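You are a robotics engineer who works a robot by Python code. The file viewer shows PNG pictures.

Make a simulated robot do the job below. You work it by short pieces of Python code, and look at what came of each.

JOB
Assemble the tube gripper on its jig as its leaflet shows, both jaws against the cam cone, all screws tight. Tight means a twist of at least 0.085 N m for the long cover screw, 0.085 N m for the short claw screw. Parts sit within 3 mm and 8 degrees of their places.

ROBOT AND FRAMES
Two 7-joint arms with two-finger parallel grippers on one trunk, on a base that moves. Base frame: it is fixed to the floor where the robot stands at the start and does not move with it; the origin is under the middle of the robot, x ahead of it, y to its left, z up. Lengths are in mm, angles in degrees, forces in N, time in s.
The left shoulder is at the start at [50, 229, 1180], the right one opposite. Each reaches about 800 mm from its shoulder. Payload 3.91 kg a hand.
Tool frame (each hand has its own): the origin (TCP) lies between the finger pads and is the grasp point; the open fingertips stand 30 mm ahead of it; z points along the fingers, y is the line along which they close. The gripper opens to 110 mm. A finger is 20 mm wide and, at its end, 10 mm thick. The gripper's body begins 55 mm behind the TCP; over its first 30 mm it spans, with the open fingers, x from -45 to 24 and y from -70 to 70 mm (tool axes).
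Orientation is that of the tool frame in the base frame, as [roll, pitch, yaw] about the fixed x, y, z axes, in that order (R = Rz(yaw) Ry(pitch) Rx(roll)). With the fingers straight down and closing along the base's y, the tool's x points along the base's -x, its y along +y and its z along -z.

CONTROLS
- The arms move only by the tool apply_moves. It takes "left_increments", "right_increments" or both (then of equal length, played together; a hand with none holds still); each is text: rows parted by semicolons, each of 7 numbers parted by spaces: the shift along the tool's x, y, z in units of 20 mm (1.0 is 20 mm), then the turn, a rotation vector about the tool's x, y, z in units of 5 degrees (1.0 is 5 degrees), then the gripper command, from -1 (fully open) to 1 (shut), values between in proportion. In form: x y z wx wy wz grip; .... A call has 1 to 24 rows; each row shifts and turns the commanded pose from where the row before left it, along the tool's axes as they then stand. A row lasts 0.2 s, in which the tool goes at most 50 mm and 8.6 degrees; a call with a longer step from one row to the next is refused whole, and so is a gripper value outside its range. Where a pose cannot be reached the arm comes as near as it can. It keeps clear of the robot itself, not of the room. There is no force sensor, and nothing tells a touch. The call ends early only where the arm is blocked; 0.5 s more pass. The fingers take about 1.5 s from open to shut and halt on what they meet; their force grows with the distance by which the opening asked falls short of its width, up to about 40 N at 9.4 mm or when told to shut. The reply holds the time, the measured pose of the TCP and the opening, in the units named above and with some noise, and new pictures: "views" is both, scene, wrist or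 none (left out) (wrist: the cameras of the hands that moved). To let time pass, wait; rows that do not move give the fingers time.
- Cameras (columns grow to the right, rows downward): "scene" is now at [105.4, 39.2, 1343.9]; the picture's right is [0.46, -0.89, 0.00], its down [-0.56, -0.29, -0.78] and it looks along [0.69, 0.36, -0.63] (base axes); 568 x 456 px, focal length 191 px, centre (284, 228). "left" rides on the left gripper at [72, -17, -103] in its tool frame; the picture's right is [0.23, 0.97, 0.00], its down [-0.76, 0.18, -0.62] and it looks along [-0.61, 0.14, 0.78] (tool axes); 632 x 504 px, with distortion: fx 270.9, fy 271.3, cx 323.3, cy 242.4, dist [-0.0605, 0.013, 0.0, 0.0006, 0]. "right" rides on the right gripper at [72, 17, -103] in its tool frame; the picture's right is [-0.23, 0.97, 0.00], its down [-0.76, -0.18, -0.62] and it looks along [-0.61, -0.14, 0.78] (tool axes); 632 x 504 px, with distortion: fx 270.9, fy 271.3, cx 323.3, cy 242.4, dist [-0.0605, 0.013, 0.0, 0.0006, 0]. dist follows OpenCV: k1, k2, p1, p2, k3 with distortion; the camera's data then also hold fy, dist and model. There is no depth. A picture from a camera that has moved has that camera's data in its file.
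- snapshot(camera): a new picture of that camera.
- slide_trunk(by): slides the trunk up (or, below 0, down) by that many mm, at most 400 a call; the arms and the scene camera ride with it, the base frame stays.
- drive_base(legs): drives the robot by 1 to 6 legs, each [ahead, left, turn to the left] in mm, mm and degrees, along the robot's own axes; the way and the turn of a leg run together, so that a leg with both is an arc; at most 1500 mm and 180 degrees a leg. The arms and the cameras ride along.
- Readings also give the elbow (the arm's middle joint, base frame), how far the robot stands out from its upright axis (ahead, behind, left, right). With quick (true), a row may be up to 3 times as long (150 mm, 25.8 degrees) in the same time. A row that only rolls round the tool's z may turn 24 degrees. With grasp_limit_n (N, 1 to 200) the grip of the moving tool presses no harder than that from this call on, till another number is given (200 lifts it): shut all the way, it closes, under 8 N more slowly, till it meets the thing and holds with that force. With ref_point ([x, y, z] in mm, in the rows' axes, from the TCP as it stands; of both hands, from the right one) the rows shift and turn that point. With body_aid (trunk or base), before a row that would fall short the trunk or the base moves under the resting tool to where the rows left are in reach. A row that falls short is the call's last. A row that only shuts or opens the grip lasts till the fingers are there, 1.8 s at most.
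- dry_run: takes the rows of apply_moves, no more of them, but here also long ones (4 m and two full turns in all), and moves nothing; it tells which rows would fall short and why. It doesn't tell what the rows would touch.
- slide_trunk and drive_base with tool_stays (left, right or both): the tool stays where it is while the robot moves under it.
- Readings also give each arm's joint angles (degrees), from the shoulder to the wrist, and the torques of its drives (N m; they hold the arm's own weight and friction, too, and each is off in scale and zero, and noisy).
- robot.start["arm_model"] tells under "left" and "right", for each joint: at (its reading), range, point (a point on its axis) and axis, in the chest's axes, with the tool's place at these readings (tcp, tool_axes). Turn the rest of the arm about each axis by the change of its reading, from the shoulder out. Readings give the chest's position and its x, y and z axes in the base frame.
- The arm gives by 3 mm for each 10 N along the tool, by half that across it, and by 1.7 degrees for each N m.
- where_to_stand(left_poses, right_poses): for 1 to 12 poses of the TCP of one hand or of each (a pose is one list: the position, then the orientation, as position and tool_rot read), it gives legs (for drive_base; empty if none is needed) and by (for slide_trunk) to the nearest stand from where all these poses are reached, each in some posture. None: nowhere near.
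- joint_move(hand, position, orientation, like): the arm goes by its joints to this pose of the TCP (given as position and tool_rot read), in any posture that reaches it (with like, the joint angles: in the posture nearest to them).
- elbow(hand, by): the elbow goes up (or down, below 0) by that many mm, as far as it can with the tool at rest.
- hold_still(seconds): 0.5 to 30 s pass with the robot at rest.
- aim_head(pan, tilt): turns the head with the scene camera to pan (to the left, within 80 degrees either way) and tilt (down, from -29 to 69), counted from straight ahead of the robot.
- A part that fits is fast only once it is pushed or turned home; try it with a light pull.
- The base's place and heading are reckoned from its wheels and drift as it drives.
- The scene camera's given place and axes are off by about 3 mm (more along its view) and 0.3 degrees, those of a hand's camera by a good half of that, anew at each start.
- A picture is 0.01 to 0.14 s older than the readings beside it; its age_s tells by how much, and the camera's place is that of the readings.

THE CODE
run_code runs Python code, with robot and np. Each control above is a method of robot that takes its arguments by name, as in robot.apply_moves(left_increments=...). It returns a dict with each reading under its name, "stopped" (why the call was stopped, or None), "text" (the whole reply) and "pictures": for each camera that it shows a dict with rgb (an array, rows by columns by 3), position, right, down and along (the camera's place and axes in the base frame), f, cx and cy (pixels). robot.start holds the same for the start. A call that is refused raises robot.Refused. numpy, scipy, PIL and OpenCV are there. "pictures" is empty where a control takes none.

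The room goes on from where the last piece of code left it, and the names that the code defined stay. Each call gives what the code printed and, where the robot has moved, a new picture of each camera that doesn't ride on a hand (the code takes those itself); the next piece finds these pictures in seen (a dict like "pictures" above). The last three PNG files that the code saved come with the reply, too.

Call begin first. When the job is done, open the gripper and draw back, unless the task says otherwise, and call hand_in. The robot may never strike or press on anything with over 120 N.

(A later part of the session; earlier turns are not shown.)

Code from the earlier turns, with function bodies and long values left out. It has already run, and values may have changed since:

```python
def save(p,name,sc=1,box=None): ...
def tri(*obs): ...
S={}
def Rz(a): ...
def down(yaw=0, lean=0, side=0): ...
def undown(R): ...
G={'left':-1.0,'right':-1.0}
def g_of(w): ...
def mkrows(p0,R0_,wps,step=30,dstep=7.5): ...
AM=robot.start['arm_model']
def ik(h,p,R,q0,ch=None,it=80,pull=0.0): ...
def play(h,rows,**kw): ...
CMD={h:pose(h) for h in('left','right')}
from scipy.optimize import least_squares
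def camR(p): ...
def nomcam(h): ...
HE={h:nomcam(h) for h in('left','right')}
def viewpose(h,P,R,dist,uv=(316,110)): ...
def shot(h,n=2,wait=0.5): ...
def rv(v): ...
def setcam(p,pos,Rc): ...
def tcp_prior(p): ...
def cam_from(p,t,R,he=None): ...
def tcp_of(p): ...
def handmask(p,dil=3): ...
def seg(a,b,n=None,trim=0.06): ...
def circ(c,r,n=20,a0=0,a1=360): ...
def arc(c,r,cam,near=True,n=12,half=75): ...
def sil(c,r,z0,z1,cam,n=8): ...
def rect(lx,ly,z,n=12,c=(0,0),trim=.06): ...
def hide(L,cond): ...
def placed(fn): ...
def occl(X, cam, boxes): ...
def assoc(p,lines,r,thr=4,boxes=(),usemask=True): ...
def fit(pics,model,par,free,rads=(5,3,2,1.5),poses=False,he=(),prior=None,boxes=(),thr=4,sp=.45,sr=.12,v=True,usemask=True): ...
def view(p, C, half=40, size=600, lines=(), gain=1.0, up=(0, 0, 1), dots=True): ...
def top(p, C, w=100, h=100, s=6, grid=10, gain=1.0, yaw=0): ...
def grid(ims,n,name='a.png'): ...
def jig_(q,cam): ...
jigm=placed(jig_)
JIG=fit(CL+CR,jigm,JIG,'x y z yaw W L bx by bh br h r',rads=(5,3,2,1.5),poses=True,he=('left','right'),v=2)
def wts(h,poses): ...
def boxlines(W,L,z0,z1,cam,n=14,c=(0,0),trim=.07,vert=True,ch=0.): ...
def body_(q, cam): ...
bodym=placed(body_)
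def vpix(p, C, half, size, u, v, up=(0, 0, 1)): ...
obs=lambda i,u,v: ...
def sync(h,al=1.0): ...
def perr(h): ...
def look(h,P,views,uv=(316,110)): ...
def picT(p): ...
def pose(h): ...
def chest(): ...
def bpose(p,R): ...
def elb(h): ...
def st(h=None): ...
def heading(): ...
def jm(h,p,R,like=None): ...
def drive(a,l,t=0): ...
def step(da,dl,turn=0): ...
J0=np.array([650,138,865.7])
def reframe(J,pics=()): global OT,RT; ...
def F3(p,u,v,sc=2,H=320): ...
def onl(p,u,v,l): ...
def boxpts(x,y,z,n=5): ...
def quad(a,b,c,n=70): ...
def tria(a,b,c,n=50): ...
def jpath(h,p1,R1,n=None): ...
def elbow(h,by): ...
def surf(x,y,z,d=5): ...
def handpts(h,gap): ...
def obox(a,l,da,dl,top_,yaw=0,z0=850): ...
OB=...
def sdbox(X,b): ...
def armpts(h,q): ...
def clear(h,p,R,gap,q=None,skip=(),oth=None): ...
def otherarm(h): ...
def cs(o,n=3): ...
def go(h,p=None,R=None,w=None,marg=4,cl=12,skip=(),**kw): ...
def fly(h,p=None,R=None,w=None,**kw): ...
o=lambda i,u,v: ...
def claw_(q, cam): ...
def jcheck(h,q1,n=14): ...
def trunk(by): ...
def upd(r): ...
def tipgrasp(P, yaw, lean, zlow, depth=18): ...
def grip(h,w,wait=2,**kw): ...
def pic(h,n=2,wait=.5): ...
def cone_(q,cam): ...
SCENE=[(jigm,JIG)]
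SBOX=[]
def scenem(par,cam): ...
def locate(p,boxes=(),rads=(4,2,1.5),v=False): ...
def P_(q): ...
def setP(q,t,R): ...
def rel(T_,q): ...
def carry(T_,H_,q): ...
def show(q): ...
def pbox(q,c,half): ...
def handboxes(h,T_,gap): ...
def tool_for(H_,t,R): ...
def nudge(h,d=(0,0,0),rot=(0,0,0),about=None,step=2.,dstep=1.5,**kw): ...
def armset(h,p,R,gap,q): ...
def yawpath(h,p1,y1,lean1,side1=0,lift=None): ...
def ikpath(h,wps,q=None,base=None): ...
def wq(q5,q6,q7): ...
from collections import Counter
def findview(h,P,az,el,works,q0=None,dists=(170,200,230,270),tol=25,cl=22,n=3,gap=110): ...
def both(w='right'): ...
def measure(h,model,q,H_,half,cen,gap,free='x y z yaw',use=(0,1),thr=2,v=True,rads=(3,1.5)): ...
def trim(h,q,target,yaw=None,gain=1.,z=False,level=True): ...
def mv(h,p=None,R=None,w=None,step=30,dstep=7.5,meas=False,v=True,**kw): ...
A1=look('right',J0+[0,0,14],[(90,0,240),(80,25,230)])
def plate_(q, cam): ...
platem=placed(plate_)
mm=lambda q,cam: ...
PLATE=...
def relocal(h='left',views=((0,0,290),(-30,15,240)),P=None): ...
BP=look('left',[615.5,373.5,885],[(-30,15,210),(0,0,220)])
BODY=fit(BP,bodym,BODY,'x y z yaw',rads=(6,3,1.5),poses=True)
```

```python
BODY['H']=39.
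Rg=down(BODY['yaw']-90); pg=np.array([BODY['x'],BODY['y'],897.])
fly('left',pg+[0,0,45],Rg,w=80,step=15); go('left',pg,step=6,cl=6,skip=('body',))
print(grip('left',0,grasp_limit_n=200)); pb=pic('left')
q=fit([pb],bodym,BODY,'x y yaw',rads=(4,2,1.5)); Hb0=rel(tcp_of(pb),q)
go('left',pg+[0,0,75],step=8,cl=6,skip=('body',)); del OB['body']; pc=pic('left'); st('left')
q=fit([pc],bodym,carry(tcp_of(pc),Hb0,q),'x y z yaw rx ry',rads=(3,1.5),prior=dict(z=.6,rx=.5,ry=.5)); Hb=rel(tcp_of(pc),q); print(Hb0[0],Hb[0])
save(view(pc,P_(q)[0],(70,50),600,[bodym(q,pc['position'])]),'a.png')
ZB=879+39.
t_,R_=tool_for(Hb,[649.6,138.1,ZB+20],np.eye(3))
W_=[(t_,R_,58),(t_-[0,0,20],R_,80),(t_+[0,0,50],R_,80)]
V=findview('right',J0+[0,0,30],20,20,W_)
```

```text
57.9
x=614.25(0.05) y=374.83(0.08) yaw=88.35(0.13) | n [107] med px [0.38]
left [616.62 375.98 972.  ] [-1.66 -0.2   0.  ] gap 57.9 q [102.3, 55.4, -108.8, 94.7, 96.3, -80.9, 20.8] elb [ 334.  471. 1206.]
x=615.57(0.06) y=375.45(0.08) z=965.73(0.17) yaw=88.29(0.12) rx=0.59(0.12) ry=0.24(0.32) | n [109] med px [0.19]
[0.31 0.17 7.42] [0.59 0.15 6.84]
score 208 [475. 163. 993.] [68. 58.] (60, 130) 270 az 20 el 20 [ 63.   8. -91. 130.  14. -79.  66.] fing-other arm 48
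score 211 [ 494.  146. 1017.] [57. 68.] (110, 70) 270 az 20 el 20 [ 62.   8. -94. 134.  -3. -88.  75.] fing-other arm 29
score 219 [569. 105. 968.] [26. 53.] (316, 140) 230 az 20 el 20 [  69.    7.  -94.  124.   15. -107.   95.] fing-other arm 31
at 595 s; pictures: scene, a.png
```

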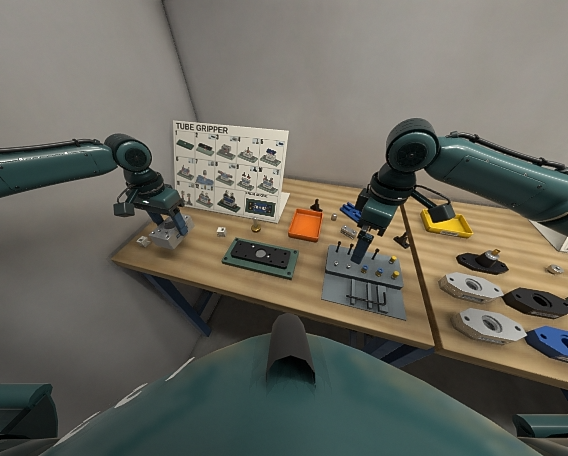

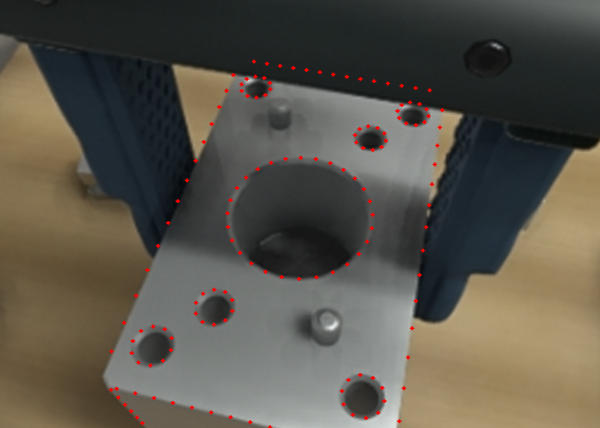

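```python
fly('right',[610,-20,1010],down(45,30)); fly('right',[562,95,970],down(28,52),step=15); st('right')
fly('left',[640,300,990],down(-50,0)); fly('left',t_+[0,0,30],R_,step=20); fly('left',t_,R_,step=8,skip=('boss',)); st('left')
q,pw,po=measure('left',bodym,BODY,Hb,[30,49,21],[0,0,-19.5],58)
grid([view(p,J0+[0,0,35],(90,62),620,[scenem(0,p['position']),bodym(q,p['position'])],gain=1.3) for p in (pw,po)],2)
```

```text
right [562.85  93.84 970.4 ] [28.24 52.2  -0.5 ] gap 109.9 q [67.6, 8.8, -93.5, 127.2, 15.3, -106.5, 92.6] elb [ 620. -206. 1053.]
left [648.52 137.19 946.1 ] [-90.16   0.5    0.3 ] gap 57.9 q [96.3, 24.7, -104.7, 96.5, 94.4, -76.9, -34.8] elb [ 465.  368. 1199.]
carried x 650.33 y 138.42 z 939.05 yaw -0.13 rx -0.01 ry 0.00 | fitted x 650.31 y 138.35 z 938.72 yaw -0.21 rx -0.01 ry 0.00 | n 114 130 | tcp-cmd [1.04 0.45 0.61]
at 607 s; pictures: scene, a.png
```

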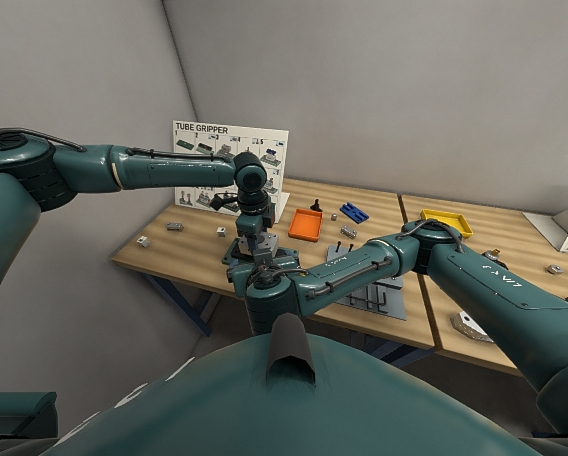

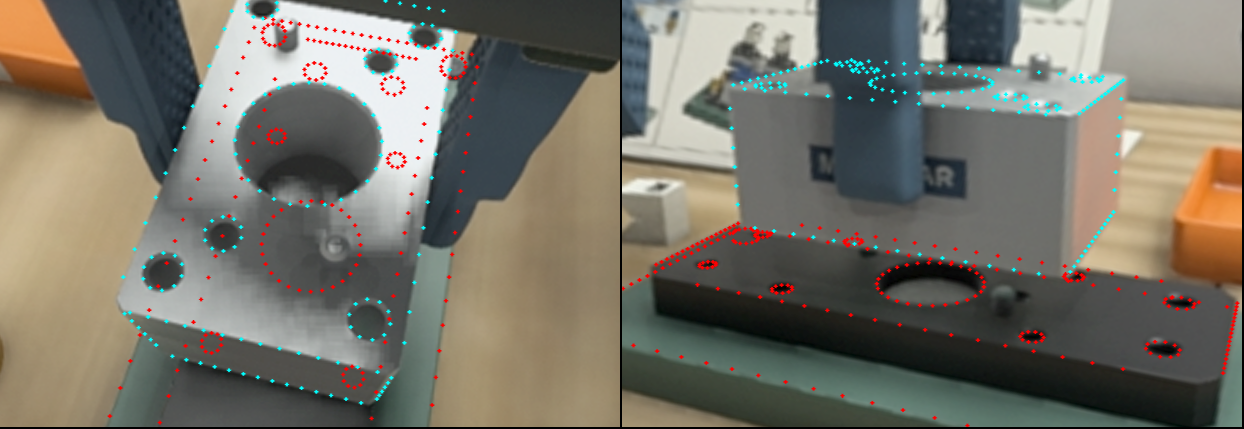

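```python
TG=np.array([PLATE['x'],PLATE['y'],ZB]); mb=lambda: measure('left',bodym,BODY,Hb,[30,49,21],[0,0,-19.5],58)
nudge('left',[-.4,-.1,-11.5],step=2); q,pw,po=mb()
if np.hypot(q['x']-TG[0],q['y']-TG[1])>.6: trim('left',q,TG,PLATE['yaw'],gain=.6,level=False); q,pw,po=mb()
nudge('left',[0,0,-5],step=1); q,pw,po=mb()
if tcp_of(pw)[0][2]-CMD['left'][0][2]<1.8:
    nudge('left',[0,0,-6],step=1); q,pw,po=mb()
grid([view(p,J0+[0,0,35],(90,62),620,[scenem(0,p['position']),bodym(q,p['position'])],gain=1.3) for p in (pw,po)],2)
```

```text
carried x 647.46 y 137.59 z 929.10 yaw -0.17 rx 0.01 ry 0.05 | fitted x 647.45 y 137.50 z 928.63 yaw -0.24 rx 0.01 ry 0.05 | n 110 127 | tcp-cmd [-1.42 -0.27  2.16]
carried x 648.50 y 137.87 z 929.60 yaw -0.15 rx 0.09 ry -0.00 | fitted x 648.48 y 137.81 z 929.20 yaw -0.24 rx 0.09 ry -0.00 | n 110 126 | tcp-cmd [-1.65 -0.46  2.67]
carried x 649.37 y 138.43 z 924.56 yaw -0.12 rx 0.00 ry -0.08 | fitted x 649.36 y 138.32 z 924.07 yaw -0.17 rx 0.00 ry -0.08 | n 110 128 | tcp-cmd [-0.79  0.1   2.62]
at 611 s; pictures: scene, a.png
```

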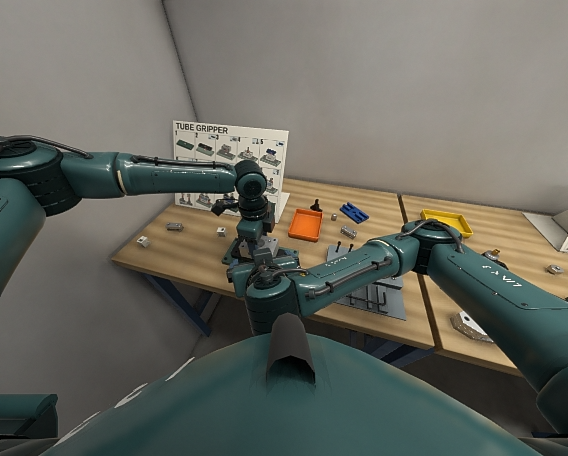

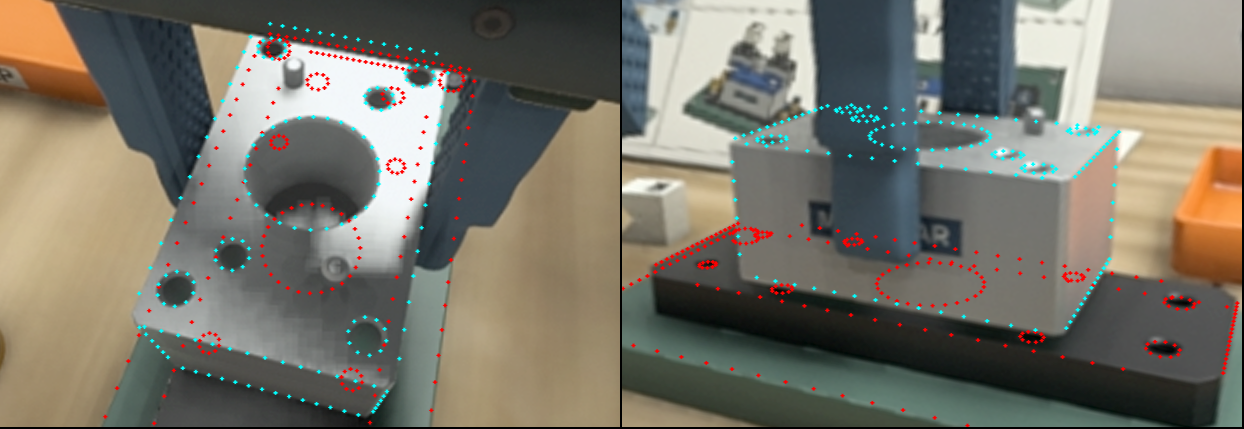

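```python
nudge('left',[0,0,-7],step=1); q,pw,po=mb()
nudge('left',[0,0,-4],step=1); q,pw,po=mb()
grid([view(p,J0+[0,0,35],(90,62),620,[scenem(0,p['position']),bodym(q,p['position'])],gain=1.3) for p in (pw,po)],2)
```

```text
carried x 649.83 y 137.91 z 919.35 yaw -0.15 rx 0.50 ry -0.04 | fitted x 649.75 y 137.93 z 919.42 yaw -0.16 rx 0.50 ry -0.04 | n 110 132 | tcp-cmd [-0.33 -0.47  4.41]
carried x 650.11 y 137.85 z 919.28 yaw -0.11 rx 0.56 ry 0.25 | fitted x 650.03 y 137.86 z 919.29 yaw -0.12 rx 0.56 ry 0.25 | n 111 130 | tcp-cmd [-0.02 -0.54  8.34]
at 615 s; pictures: scene, a.png
```

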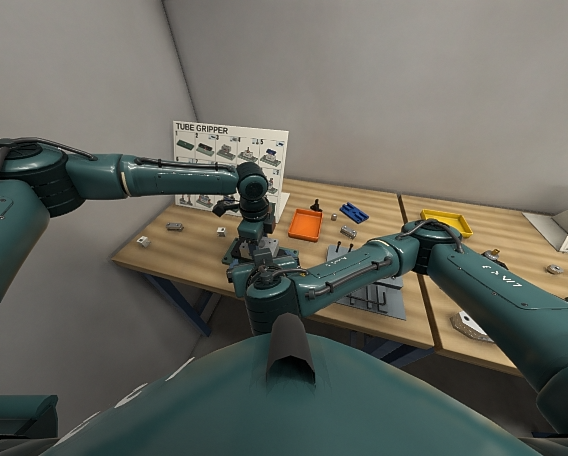

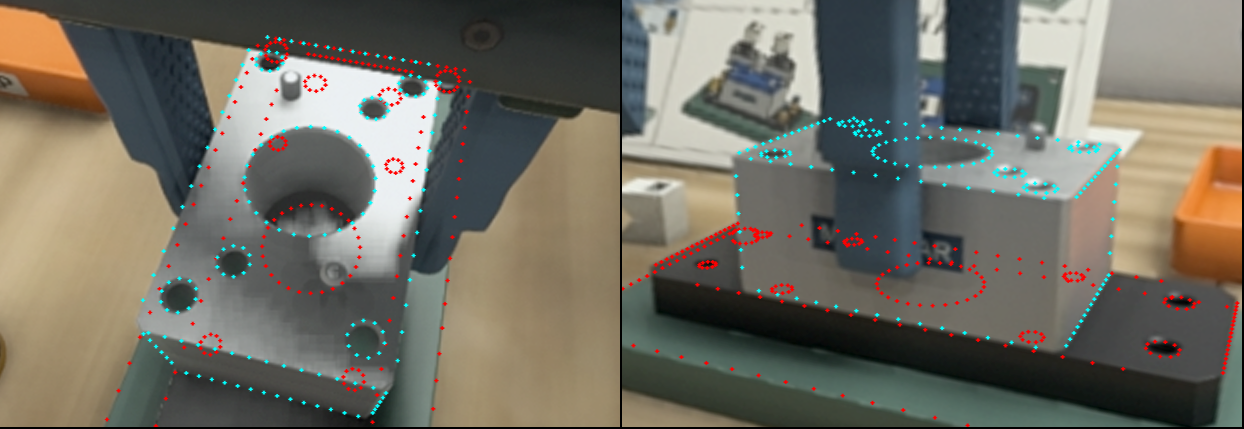

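```python
nudge('left',[0,0,7],step=2); grip('left',80)
go('left',CMD['left'][0]+[0,0,50],step=8,skip=('boss',)); grip('left',110,wait=0)
PLATE['cov']=1; BODY.update(x=650,y=137.9,z=919.,yaw=-.1,H=40.,rx=0,ry=0); SBOX.append(pbox(BODY,[0,0,-20.5],[28.3,47,20]))
OB['stack']=obox(650,138,58,96,926)
A1=look('left',[650,138,915],[(-90,0,220)])+[pic('right')]
PP=look('left',[755,192,880],[(-60,0,215),(-20,20,220)])
for p in A1+PP: locate(p,v=True)
BODY=fit(A1,bodym,BODY,'x y z yaw',rads=(3,2,1.5))
grid([view(p,[755,192,882],42,410,gain=1.2) for p in PP+[A1[0]]],3)
```

```text
located left n 137 vs reading [0.31 0.23 0.15] [-0.01 -0.07  0.11]
located right n 185 vs reading [ 0.49 -0.28  0.19] [-0.16 -0.05  0.04]
located left n 89 vs reading [ 0.73 -0.15  0.12] [-0.1  -0.09  0.09]
located left n 37 vs reading [ 0.66 -0.4   0.56] [-0.16 -0.06  0.08]
x=649.18(0.06) y=138.45(0.07) z=919.43(0.07) yaw=0.05(0.11) | n [144, 177] med px [0.31 0.31]
at 627 s; pictures: scene, a.png
```

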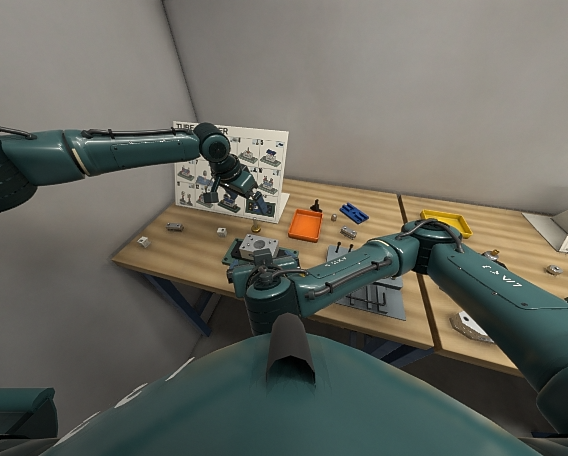

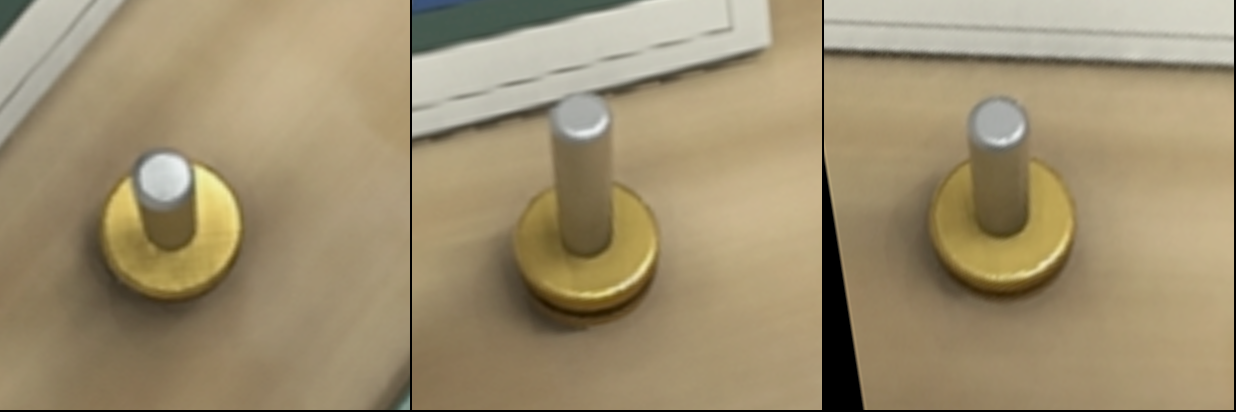

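```python
SCENE.append((bodym,BODY))
def piston_(q,cam):  # origin: centre of its underside
    z=np.zeros(2); L=sil(z,q['rr'],q['hd']+3,q['H']-2,cam,8)+[arc(np.array([0,0,q['H']-.7]),q['rr']-.3,cam,False,7,70),arc(np.array([0,0,q['hd']]),q['rr'],cam,True,7,70)]
    a=np.degrees(np.arctan2(cam[1],cam[0]))
    L+=[circ((0,0,q['hd']-.7),q['rd'],7,a+85,a+145),circ((0,0,q['hd']-.7),q['rd'],7,a-145,a-85),arc(np.array([0,0,.7]),q['rd'],cam,True,12,70)]
    return L
pistonm=placed(piston_)
o=lambda i,u,v: vpix((PP+[A1[0]])[i],[755,192,882],42,410,u-412*i,v)
a,e=tri(o(0,164,177),o(1,581,115),o(2,998,121)); print(a,e)
b,e=tri(o(0,172,226),o(1,587,238),o(2,1001,218)); print(b,e)
PIS=fit(PP+A1[:1],pistonm,dict(x=a[0],y=a[1],z=850.,yaw=0,rr=5.6,hd=b[2]-850,H=a[2]-850,rd=16),'x y rr hd H rd',rads=(3,2,1.5))
grid([view(p,[755,192,882],42,400,[pistonm(PIS,p['position'])],gain=1.2) for p in PP+[A1[0]]],3)
```

```text
[760.   197.54 908.5 ] [array([ 0.2, -0.6]), array([0.2, 0.4]), array([-0.6,  0.7])]
[759.73 197.58 864.03] [array([ 0. , -0.9]), array([0.3, 0.1]), array([-0.1,  1. ])]
x=759.87(0.12) y=197.78(0.07) rr=5.71(0.08) hd=14.92(0.46) H=57.37(0.43) rd=14.98(0.10) | n [56, 53, 56] med px [0.21 0.25 0.36]
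at 627 s; pictures: a.png
```

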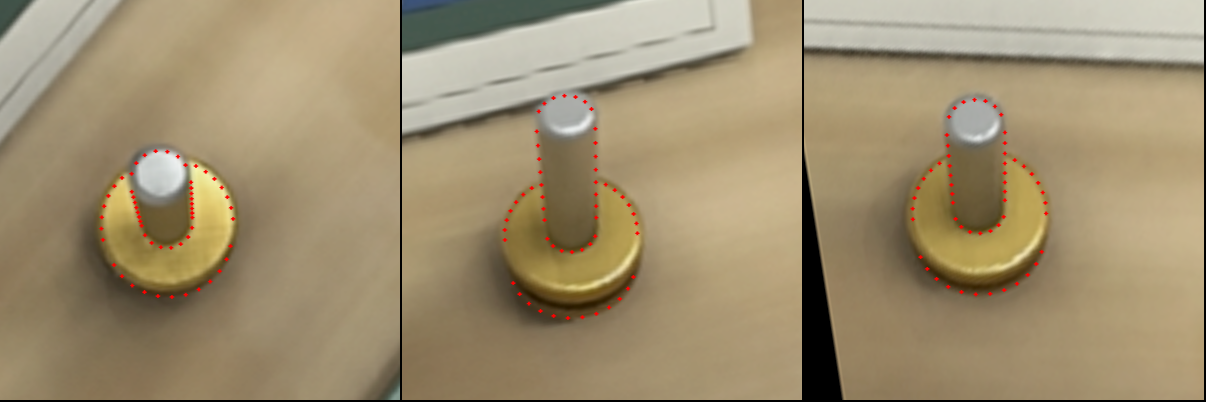

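```python
PIS.update(H=58.5,rd=15.3,rr=5.9,hd=14.5); OB['piston']=obox(759.9,197.7,32,32,909)
Rg=down(-90); pg=np.array([759.9,197.7,850+58.5-18+30])-[.5,0,0]
fly('left',pg+[0,0,45],Rg,w=32,step=20); go('left',pg,step=6,cl=6,skip=('piston',))
print(grip('left',0)); pb=pic('left')
q=fit([pb],pistonm,PIS,'x y',rads=(4,2,1.5)); Hq=rel(tcp_of(pb),q); print(Hq[0])
go('left',pg+[0,0,95],step=10,cl=6,skip=('piston',)); del OB['piston']
t_,R_=tool_for(Hq,[BODY['x'],BODY['y'],919.4+14],np.eye(3))
fly('left',t_+[0,0,12],R_,step=20); fly('left',t_,R_,step=4)
mp=lambda free='x y z rx ry': measure('left',pistonm,PIS,Hq,[15,15,7],[0,0,7],12,free=free)
q,pw,po=mp()
grid([view(p,J0+[0,0,80],(60,45),620,[scenem(0,p['position']),pistonm(q,p['position'])],gain=1.3) for p in (pw,po)],2)
```

```text
11.0
x=759.29(0.21) y=197.05(0.19) | n [21] med px [0.36]
[-1.83 -0.69 72.71]
carried x 650.82 y 139.26 z 932.99 yaw -0.08 rx -0.08 ry 0.03 | fitted x 651.43 y 139.96 z 932.13 yaw -0.08 rx 0.12 ry -0.41 | n 23 43 | tcp-cmd [1.07 0.76 0.01]
at 640 s; pictures: scene, a.png
```

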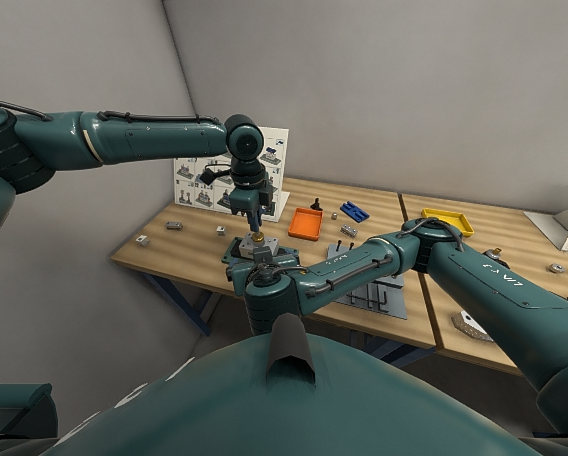

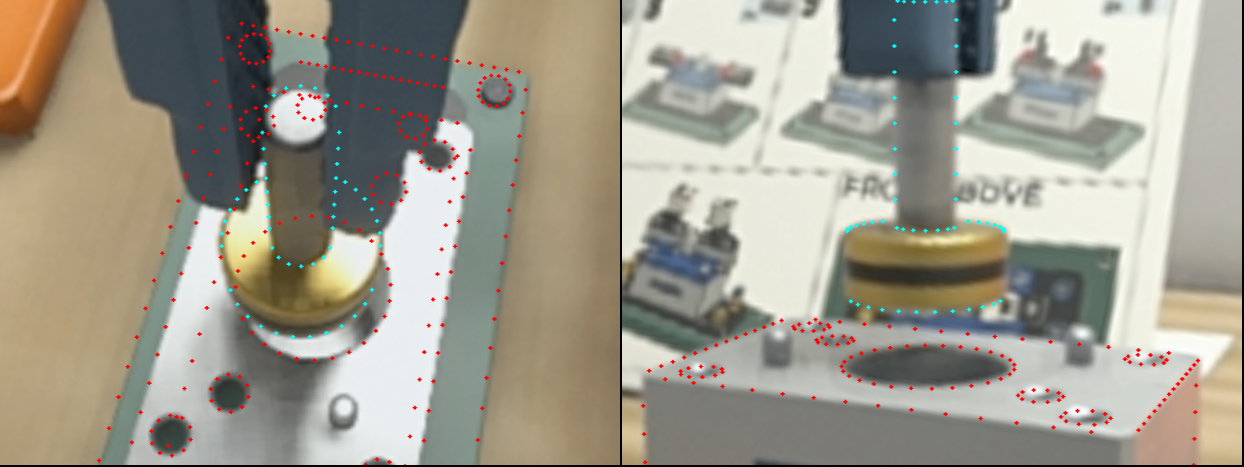

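```python
Hq=rel(tcp_of(pw),q); TG=np.array([BODY['x'],BODY['y'],0])
nudge('left',[-1.6,-1.1,-9],step=3); q,pw,po=mp()
for i in range(2):
    if np.hypot(q['x']-TG[0],q['y']-TG[1])>.7: trim('left',q,TG,gain=.7,level=False); q,pw,po=mp()
p1=po
nudge('left',[0,0,-8],step=2); q,pw,po=mp('')
grid([view(p,J0+[0,0,70],(45,35),620,[scenem(0,p['position'])],gain=1.3) for p in (p1,po)],2)
```

```text
carried x 649.81 y 138.86 z 924.42 yaw 0.01 rx 0.21 ry -0.48 | fitted x 650.07 y 138.81 z 924.02 yaw 0.01 rx 0.54 ry -1.13 | n 21 42 | tcp-cmd [0.96 0.64 1.3 ]
carried x 649.18 y 137.65 z 924.90 yaw 0.02 rx 0.17 ry -0.50 | fitted x 649.35 y 137.59 z 924.77 yaw 0.02 rx 0.37 ry -1.09 | n 21 42 | tcp-cmd [ 0.92 -0.27  1.78]
carried x 649.93 y 138.89 z 924.24 yaw -0.04 rx 0.23 ry -0.47 | fitted x 650.22 y 138.97 z 924.09 yaw -0.04 rx 0.61 ry -1.12 | n 22 43 | tcp-cmd [1.83 0.31 1.12]
carried x 649.05 y 138.89 z 916.82 yaw -0.04 rx 0.08 ry -0.55 | fitted x 649.05 y 138.89 z 916.82 yaw -0.04 rx 0.08 ry -0.55 | n 207 320 | tcp-cmd [0.85 0.49 1.7 ]
at 645 s; pictures: scene, a.png
```

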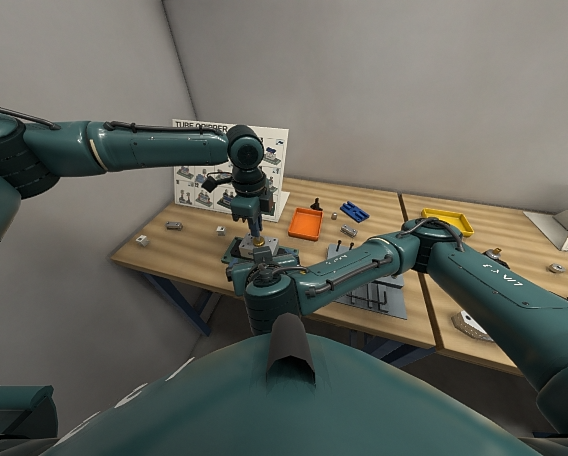

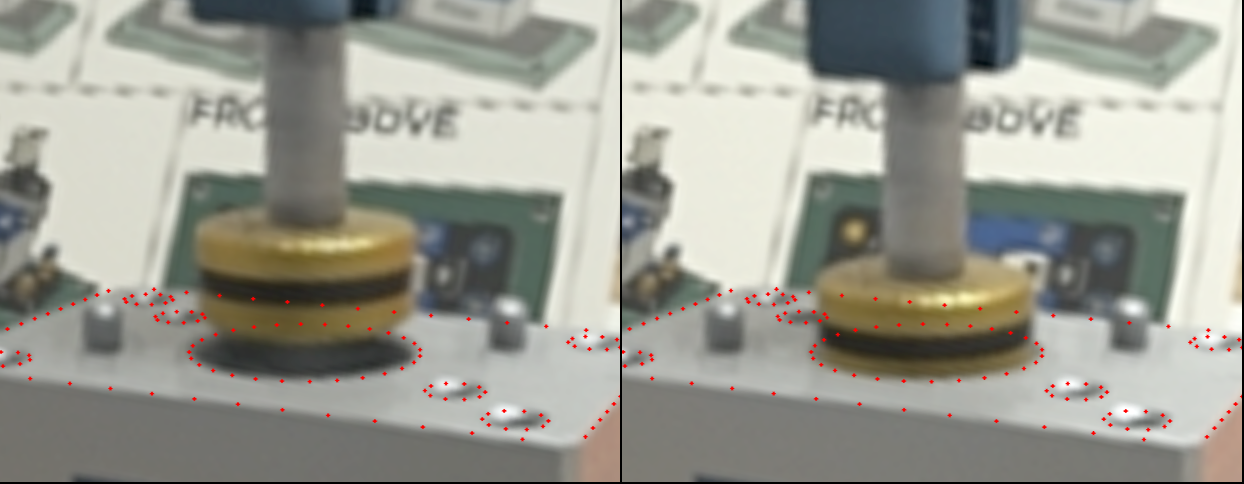

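```python
for i in range(7):
    nudge('left',[0,0,-6],step=2); q,pw,po=mp('')
    if tcp_of(pw)[0][2]-CMD['left'][0][2]>6.5 or q['z']<883: break
grid([view(p,J0+[0,0,65],(45,35),620,[scenem(0,p['position'])],gain=1.3) for p in (pw,po)],2)
```

```text
carried x 649.33 y 138.95 z 909.94 yaw -0.02 rx 0.27 ry -0.58 | fitted x 649.33 y 138.95 z 909.94 yaw -0.02 rx 0.27 ry -0.58 | n 206 329 | tcp-cmd [1.09 0.3  0.82]
carried x 649.14 y 138.53 z 904.52 yaw -0.10 rx 0.05 ry -0.56 | fitted x 649.14 y 138.53 z 904.52 yaw -0.10 rx 0.05 ry -0.56 | n 207 348 | tcp-cmd [0.93 0.17 1.4 ]
carried x 649.44 y 138.58 z 898.67 yaw -0.00 rx 0.26 ry -0.58 | fitted x 649.44 y 138.58 z 898.67 yaw -0.00 rx 0.26 ry -0.58 | n 207 348 | tcp-cmd [ 1.19 -0.05  1.55]
carried x 649.53 y 138.28 z 892.47 yaw -0.11 rx 0.02 ry -0.58 | fitted x 649.53 y 138.28 z 892.47 yaw -0.11 rx 0.02 ry -0.58 | n 198 347 | tcp-cmd [ 1.3  -0.04  1.35]
carried x 649.43 y 138.32 z 887.27 yaw -0.10 rx 0.06 ry -0.61 | fitted x 649.43 y 138.32 z 887.27 yaw -0.10 rx 0.06 ry -0.61 | n 193 340 | tcp-cmd [ 1.16 -0.06  2.14]
carried x 649.51 y 138.66 z 887.66 yaw 0.03 rx 0.48 ry -0.73 | fitted x 649.51 y 138.66 z 887.66 yaw 0.03 rx 0.48 ry -0.73 | n 197 344 | tcp-cmd [ 1.08 -0.25  8.55]
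at 654 s; pictures: scene, a.png
```

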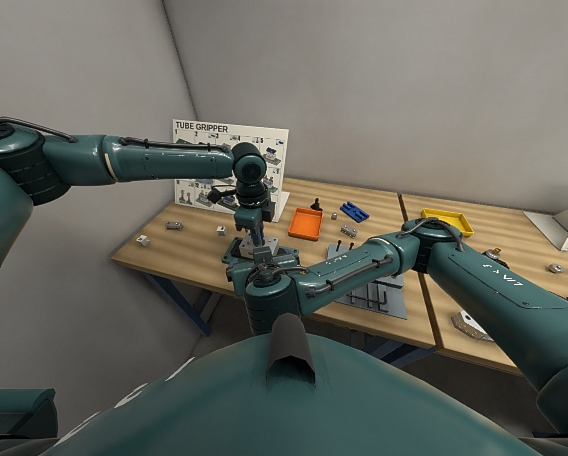

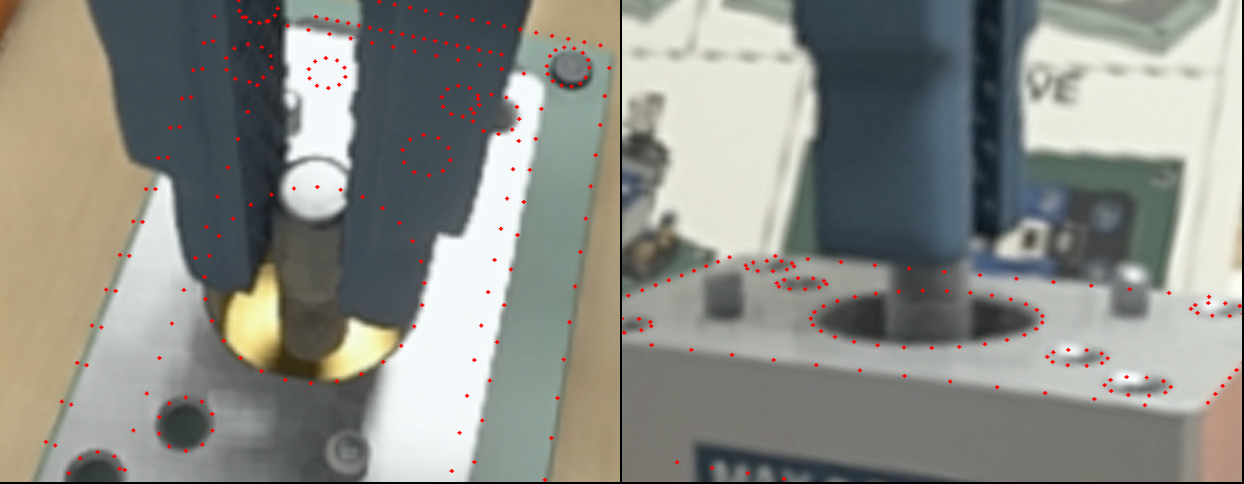

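```python
nudge('left',[0,0,6],step=2); grip('left',32); go('left',CMD['left'][0]+[0,0,45],step=8,skip=('stack',))
OB['stack']=obox(650,138,58,96,947)
fly('left',[600,300,1040],down(-50,0),w=110)
fly('right',[590,-10,1010],down(45,30)); fly('right',[680,-130,1020],down(45,0))
step(90,0); JB=relocal()
fly('left',[660,300,1040],down(-40,0))
CP=look('right',[934,-128,862],[(48,0,215),(48,35,210),(0,15,215),(90,20,215)])
grid([view(p,[934,-128,862],(65,45),620,gain=1.3) for p in CP],2); st()
```

```text
chest [ 320.32  -46.24 1169.5 ] heading 15.338067702557879 []
x=649.75(0.36) y=138.64(0.35) z=865.83(0.34) yaw=-0.05(0.09) | n [398, 394] med px [0.3  0.33]
reframed by [ 0.25 -0.64 -0.  ] 0.04965746673772514
left [ 659.33  299.27 1040.2 ] [-39.81   0.3   -0.1 ] gap 109.8 q [111.9, 56.4, -105.7, 112.0, 102.2, -88.0, -1.5] elb [ 409.  470. 1237.]
right [ 933.94 -136.96  970.9 ] [89.99 20.2  -0.1 ] gap 109.9 q [72.4, 44.1, -64.7, 75.5, 89.1, -85.0, -46.7] elb [ 702. -387. 1106.]
at 682 s; pictures: scene, a.png
```

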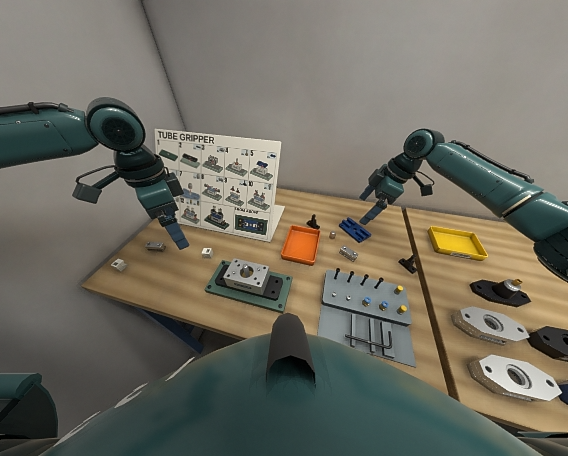

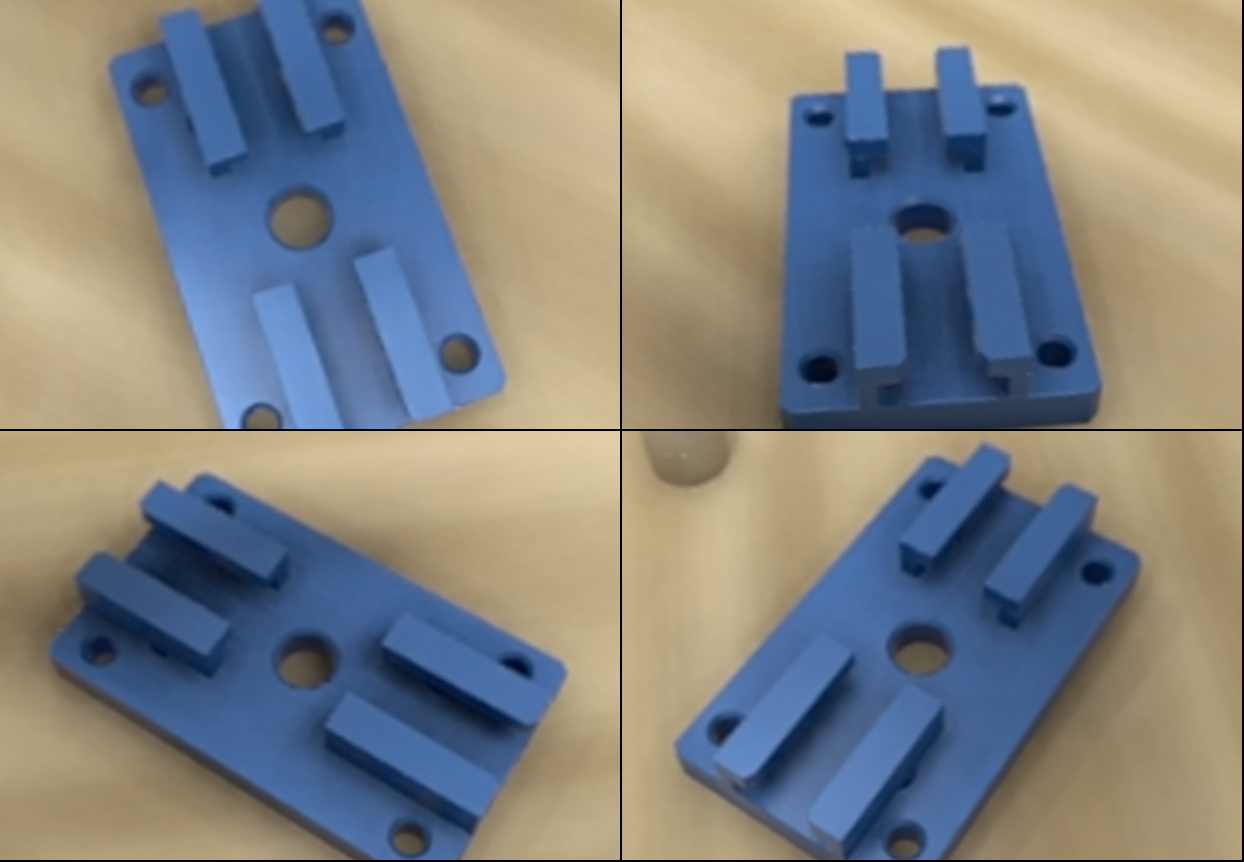

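```python
def cover_(q,cam):  # origin: centre of the top face
    L=boxlines(q['W'],q['L'],-q['H'],0,cam,n=14,trim=.06,vert=False)+[hide(circ((0,0,0),q['rb'],16),q.get('nohole',0))]
    L+=[hide(circ((sx*21.6,sy*38.05,0),q['rs'],10),q.get('scr',0)) for sx in(-1,1) for sy in(-1,1)]
    blk=[(np.array([0,0,-q['H']/2]),np.eye(3),(q['W']/2-.4,q['L']/2-.4,q['H']/2-.4))]
    for sx in(-1,1):
        for sy in(-1,1):
            c=(sx*(q['xi']+q['xo'])/2,sy*(q['yi']+q['yo'])/2); w=q['xo']-q['xi']; l=q['yo']-q['yi']
            r_=rect(w,l,q['hr'],8,c,.12); L+=[r_[0][::2],r_[1],r_[2][::2],r_[3]]
            L.append(hide(seg((sx*q['xo'],sy*q['yi'],0),(sx*q['xo'],sy*q['yo'],0),8,.12),sx*cam[0]<q['xo']+10))
            blk.append((np.array([*c,q['hr']/2]),np.eye(3),(w/2-.3,l/2-.3,q['hr']/2-.3)))
    for l in L: l[occl(np.nan_to_num(l),cam,blk)]=np.nan
    return L
coverm=placed(cover_)
o=lambda i,u,v: vpix(CP[i],[934,-128,862],(65,45),620,u-622*(i%2),v-431*(i//2))
a,e=tri(o(0,299,217),o(1,922,221),o(2,306,660),o(3,919,649)); print(a,e)
b,e=tri(o(0,149,90),o(1,819,116),o(2,100,651),o(3,933,488)); print(b,e)
print(tri(o(0,209,162),o(1,848,141),o(2,209,655),o(3,902,540))[0])
COV=dict(x=a[0],y=a[1],z=a[2],yaw=np.degrees(np.arctan2(*(b-a)[1::-1]))-np.degrees(np.arctan2(38.05,-21.6)),W=58.,L=96.,H=10.,rb=6.9,rs=4.,xi=7.,xo=15.3,yi=13.5,yo=47.5,hr=12.); print(COV['yaw'])
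COV=fit(CP,coverm,COV,'x y z yaw W L H rb rs xi xo yi yo hr',rads=(3,2,1.5),poses=True,thr=2)
grid([view(p,[934,-128,862],(65,45),620,[coverm(COV,p['position'])],gain=1.3) for p in CP[1:3]]+[view(CP[1],P_(COV)[0]+P_(COV)[1]@[0,-48,3],(25,17),620,gain=1.6)],2)
```

```text
[ 932.1  -126.71  859.99] [array([-0.1, -1.3]), array([ 0.2, -0.6]), array([0.3, 0.5]), array([-0.7,  0.9])]
[941.44 -84.33 860.73] [array([ 0.2, -0.6]), array([ 0.4, -0.6]), array([0.2, 1.2]), array([-0.2,  0.1])]
[ 931.16 -106.54  871.32]
-42.00908652329369
x=932.14(0.27) y=-126.71(0.27) z=860.27(0.41) yaw=-42.30(0.07) W=57.36(0.13) L=94.94(0.20) H=8.82(0.17) rb=6.12(0.08) rs=3.31(0.07) xi=6.17(0.05) xo=14.90(0.05) yi=13.87(0.07) yo=47.52(0.10) hr=11.68(0.11) | n [202, 218, 234, 237] med px [0.17 0.19 0.17 0.13]
at 682 s; pictures: a.png
```

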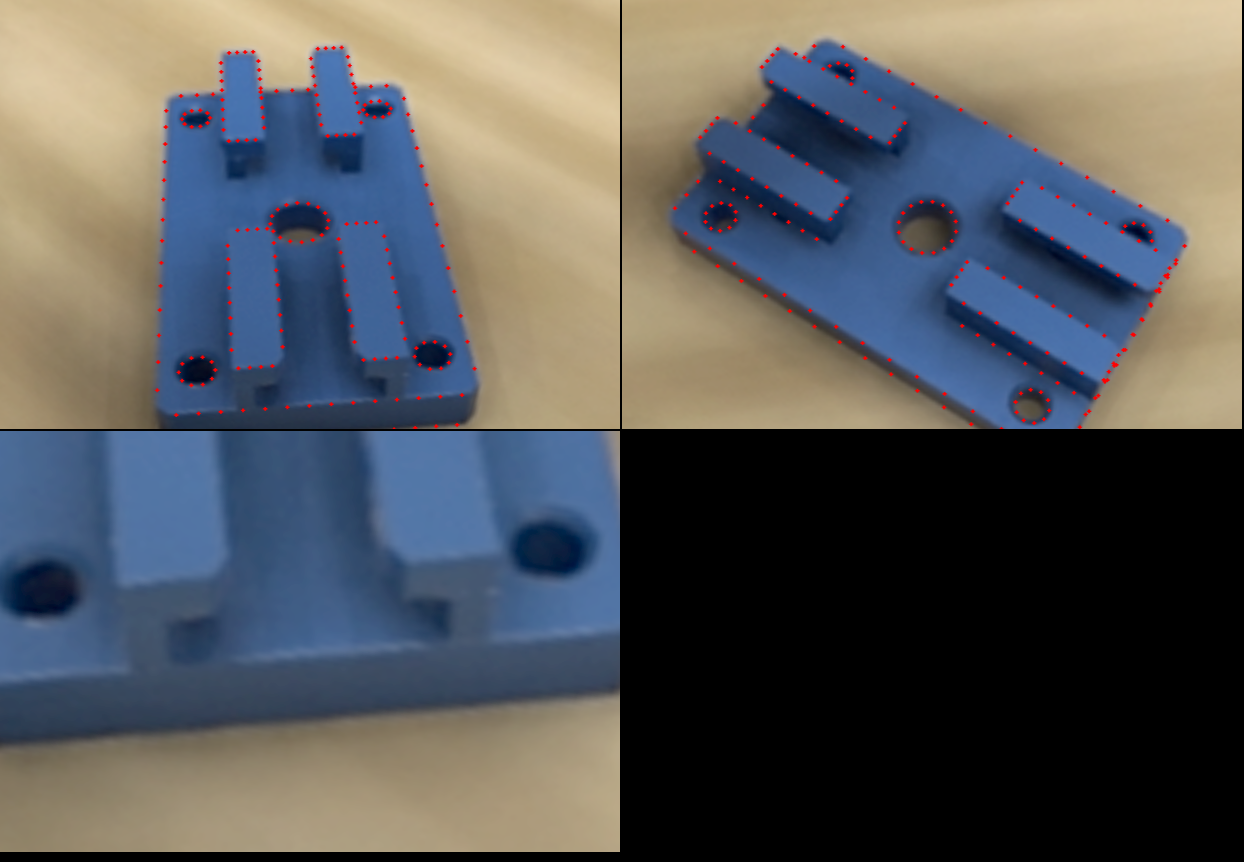

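```python
COV['H']=9.8
Rg=down(COV['yaw']+90); pg=np.array([COV['x'],COV['y'],883.])-[.5,0,0]
fly('right',pg+[0,0,50],Rg,w=76,step=15); go('right',pg,step=5,cl=6,skip=('cover','table')); st('right')
print(grip('right',0)); pb=pic('right')
q=fit([pb],coverm,COV,'x y yaw',rads=(4,2,1.5),thr=2); Hc0=rel(tcp_of(pb),q)
go('right',pg+[0,0,100],step=8,cl=6,skip=('cover','table')); del OB['cover']; pc=pic('right'); st('right')
q=fit([pc],coverm,carry(tcp_of(pc),Hc0,q),'x y z yaw rx ry',rads=(3,1.5),thr=2,prior=dict(z=.6,rx=.5,ry=.5)); Hc=rel(tcp_of(pc),q); print(Hc0[0],Hc[0])
save(view(pc,P_(q)[0],(70,50),600,[coverm(q,pc['position'])]),'a.png')
fly('right',[770,-120,1020],down(70,0)); step(-90,0); JB=relocal()
```

```text
right [ 930.79 -125.94  881.9 ] [47.79 -0.3  -0.2 ] gap 75.9 q [71.0, 33.6, -75.2, 68.5, 73.7, -88.1, 0.7] elb [ 719. -339. 1091.]
58.0
x=931.14(0.05) y=-125.72(0.05) yaw=-42.49(0.09) | n [163] med px [0.25]
right [ 930.17 -127.74  981.3 ] [47.79 -0.2  -0.2 ] gap 58.0 q [80.1, 35.0, -72.6, 71.9, 78.3, -98.7, 2.3] elb [ 725. -345. 1132.]
x=930.48(0.08) y=-127.01(0.06) z=959.46(0.17) yaw=-42.40(0.09) rx=0.03(0.21) ry=-0.06(0.24) | n [163] med px [0.22]
[-1.24  0.18 22.21] [-1.23  0.23 21.97]
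chest [ 233.57  -47.13 1178.7 ] heading 15.583291070153662 []
x=651.35(0.36) y=137.98(0.35) z=866.18(0.34) yaw=0.07(0.09) | n [384, 349] med px [0.32 0.36]
reframed by [-1.35  0.02  0.  ] -0.06951137653992977
at 702 s; pictures: scene, a.png
```

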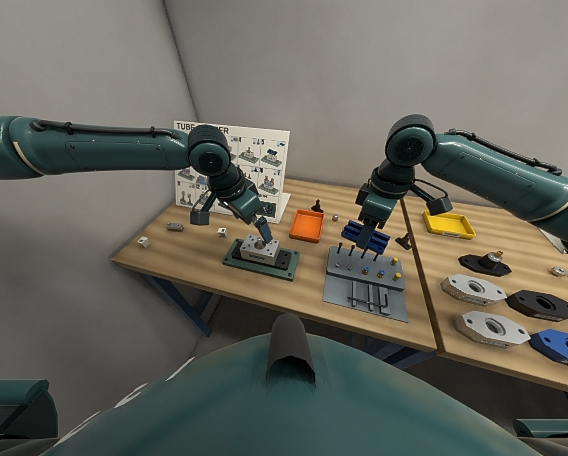

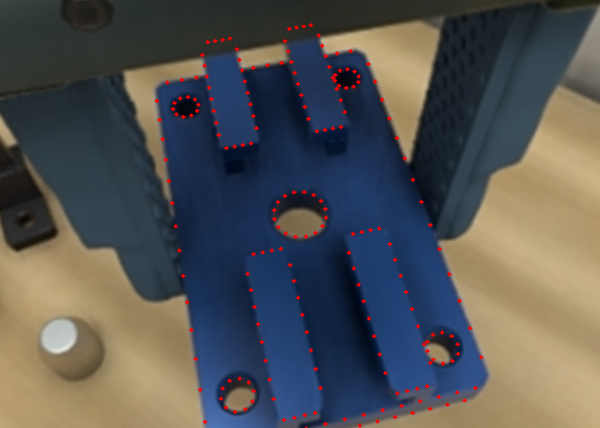

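```python
import inspect
UVS=[(316,70),(316,140),(180,90),(450,90),(130,110),(500,130)]
src=open('lib3.py').read()
def findview(h,P,az,el,works,q0=None,dists=(160,180,200,230,270),tol=25,cl=20,n=3,gap=110):
    o='left' if h=='right' else 'right'; oth=[]; why=Counter(); q0=S[h+'_joint angles'] if q0 is None else q0
    for p,R,g in works: oth+=armset(o,p,R,g,ikpath(o,[(p,R)])[0])
    c,Rc=HE[h]; rg=np.array(AM[h]['range']); C=[]; P=np.array(P,float)
    for uv in UVS:
        d=np.array([(uv[0]-323.3)/271,(uv[1]-242.4)/271,1]); d=Rc@d/np.linalg.norm(d)
        for da in(0,-tol/2,tol/2,-tol,tol):
            for e_ in(el,el+10,el+20):
                w=Rz(az+da)@[np.cos(np.radians(e_)),0,-np.sin(np.radians(e_))]
                sol=least_squares(lambda x:down(*x)@d-w,[az+da,70-e_])
                if sol.cost>1e-6: continue
                R=down(*sol.x)
                for D in dists: C.append((D*np.abs(d@Rc[:,2])**.7+abs(da)*1.0+(e_-el)*1.5,P-R@(c+D*d),R,sol.x,uv,D,az+da,e_))
    out=[]; X0=np.vstack([v[::7] for v in handpts(h,gap).values()])
    for sc,p,R,x,uv,D,a_,e_ in sorted(C,key=lambda c_:c_[0]):
        X=X0@R.T+p
        if X[:,2].min()<875: why['low']+=1; continue
        if min(T_.query(X)[0].min()-r for T_,r in oth)<cl: why['other']+=1; continue
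        q,e=ik(h,p,R,q0,it=25); m=np.minimum(q-rg[:,0],rg[:,1]-q)
        if e>1 or m.min()<8: why['q%d'%(m.argmin()+1)]+=1; continue
        if q[5]*q0[5]<0 or abs(q[5])<22: why['sing']+=1; continue
        cc=clear(h,p,R,gap,q,(),oth)
        if cc[0][0]<cl: why[cc[0][1]+'-'+cc[0][2]]+=1; continue
        print('score %.0f'%sc,p.round(),x.round(),uv,D,'az',a_,'el',e_,q.round(),cs(cc,1)); out.append((p,x))
        if len(out)>=n: break
    if len(out)<n: print(why)
    return out
ZC=919.4+9.8
t_,R_=tool_for(Hc,[BODY['x'],BODY['y'],946+9.8+10],np.eye(3))
W_=[(t_,R_,58),(t_-[0,0,36],R_,80),(t_+[0,0,40],R_,80)]
V=findview('left',[650,138,935],-25,15,W_)
```

```text
score 277 [ 621.  298. 1034.] [-13.  29.] (130, 110) 270 az -50 el 35 [ 109.   64. -107.  120.   84.  -61.   29.] upper-leftwall 21
Counter({'other': 360, 'q4': 61, 'upper-leftwall': 23, 'sing': 4, 'fing-other arm': 1})
at 702 s; pictures: none, as the robot has not moved
```

```python
V=findview('left',[650,138,935],-60,15,W_,tol=15)
V=findview('left',[650,138,935],-120,15,W_,tol=15)
```

```text
score 204 [ 661.  277. 1001.] [-27.  41.] (130, 110) 230 az -60 el 25 [  98.   63. -106.  114.   83.  -41.   12.] upper-leftwall 22
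score 204 [693. 276. 988.] [-45.  53.] (130, 110) 230 az -75 el 15 [ 85.  61. -96. 100. 117. -33. -39.] upper-leftwall 25
score 210 [ 683.  264. 1002.] [-52.  59.] (180, 90) 230 az -75 el 15 [ 80.  62. -89. 100. 130. -36. -56.] fing-other arm 24
score 197 [769. 221. 988.] [-82.  53.] (130, 110) 230 az -112.5 el 15 [ 79.  29. -81.  52. 133. -76. -83.] fing-other arm 23
score 204 [757. 236. 988.] [-75.  53.] (130, 110) 230 az -105 el 15 [ 79.  37. -82.  63. 132. -67. -76.] fing-other arm 28
score 219 [ 692.  230. 1023.] [-105.   69.] (316, 70) 230 az -105 el 15 [ 77.  31. -79.  51. 146. -99. -98.] fing-other arm 31
at 702 s; pictures: none, as the robot has not moved
```

```python
fly('left',[660,282,1003],down(-27,41),step=20); st('left')
p=pic('left'); locate(p,v=True)
def rod_(q,cam): return sil(np.zeros(2),q['rr'],-24,-2,cam,8)+[arc(np.array([0,0,-.7]),q['rr']-.3,cam,False,9,70)]
rodm=placed(rod_)
pr2=look('right',[650,138,935],[(90,0,215)])[0] if False else None
ROD=fit([p]+JB,rodm,dict(x=649.3,y=138.4,z=946.,yaw=0,rr=5.8),'x y z rr',rads=(3,1.5))
t_,R_=tool_for(Hc,[ROD['x'],ROD['y'],ROD['z']+9.8+10],np.eye(3))
fly('right',[670,0,1030],down(90,0)); fly('right',t_+[0,0,25],R_,step=20); fly('right',t_,R_,step=5); st('right')
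mc=lambda free='x y z yaw': measure('right',coverm,COV,Hc,[29,48,11],[0,0,1],58,free=free)
q,pw,po=mc()
grid([view(p,J0+[0,0,85],(65,45),620,[rodm(ROD,p['position']),coverm(q,p['position'])],gain=1.3) for p in (pw,po)],2)
```

```text
left [ 660.52  282.35 1004.7 ] [-27.38  41.1    0.2 ] gap 109.8 q [96.7, 64.3, -102.8, 114.1, 82.8, -42.0, 10.3] elb [ 291.  487. 1184.]
located left n 240 vs reading [ 0.75 -0.25 -0.27] [ 0.03 -0.23  0.02]
x=649.24(0.12) y=138.34(0.10) z=946.00(0.23) rr=6.04(0.07) | n [25, 25, 25] med px [0.33 0.21 0.08]
Traceback (most recent call last):
  File "code108", line 9, in <module>
    fly('right',[670,0,1030],down(90,0)); fly('right',t_+[0,0,25],R_,step=20); fly('right',t_,R_,step=5); st('right')
                                                                               ~~~^^^^^^^^^^^^^^^^^^^^^^
  File "code51", line 59, in fly
    go(h,p,R,w,**kw); e,a=perr(h)
    ~~^^^^^^^^^^^^^^
  File "code51", line 54, in go
    if c: raise Exception('too close at %.2f of the way: %s'%(s,cs(c)))
          ^^^^^^^^^^^^^^^^^^^^^^^^^^^^^^^^^^^^^^^^^^^^^^^^^^^^^^^^^^^^^
Exception: too close at 1.00 of the way: fing-stack 11
at 708 s; pictures: scene
```

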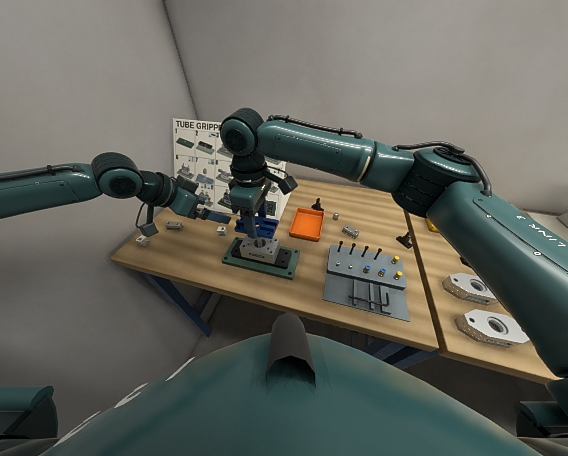

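```python
fly('right',t_,R_,step=5,skip=('stack',)); st('right')
mc=lambda free='x y z yaw': measure('right',coverm,COV,Hc,[29,48,11],[0,0,1],58,free=free)
q,pw,po=mc()
grid([view(p,J0+[0,0,85],(65,45),620,[rodm(ROD,p['position']),coverm(q,p['position'])],gain=1.3) for p in (pw,po)],2)
```

```text
right [649.12 135.97 989.  ] [90.22 -0.2  -0.3 ] gap 58.0 q [86.5, 1.9, -83.1, 78.5, 84.8, -96.1, 1.4] elb [ 637. -161. 1150.]
carried x 649.69 y 136.57 z 967.49 yaw 0.00 rx -0.02 ry -0.39 | fitted x 649.86 y 136.81 z 966.73 yaw 0.01 rx -0.02 ry -0.39 | n 164 122 | tcp-cmd [ 0.4  -1.33  1.26]
at 710 s; pictures: scene, a.png
```

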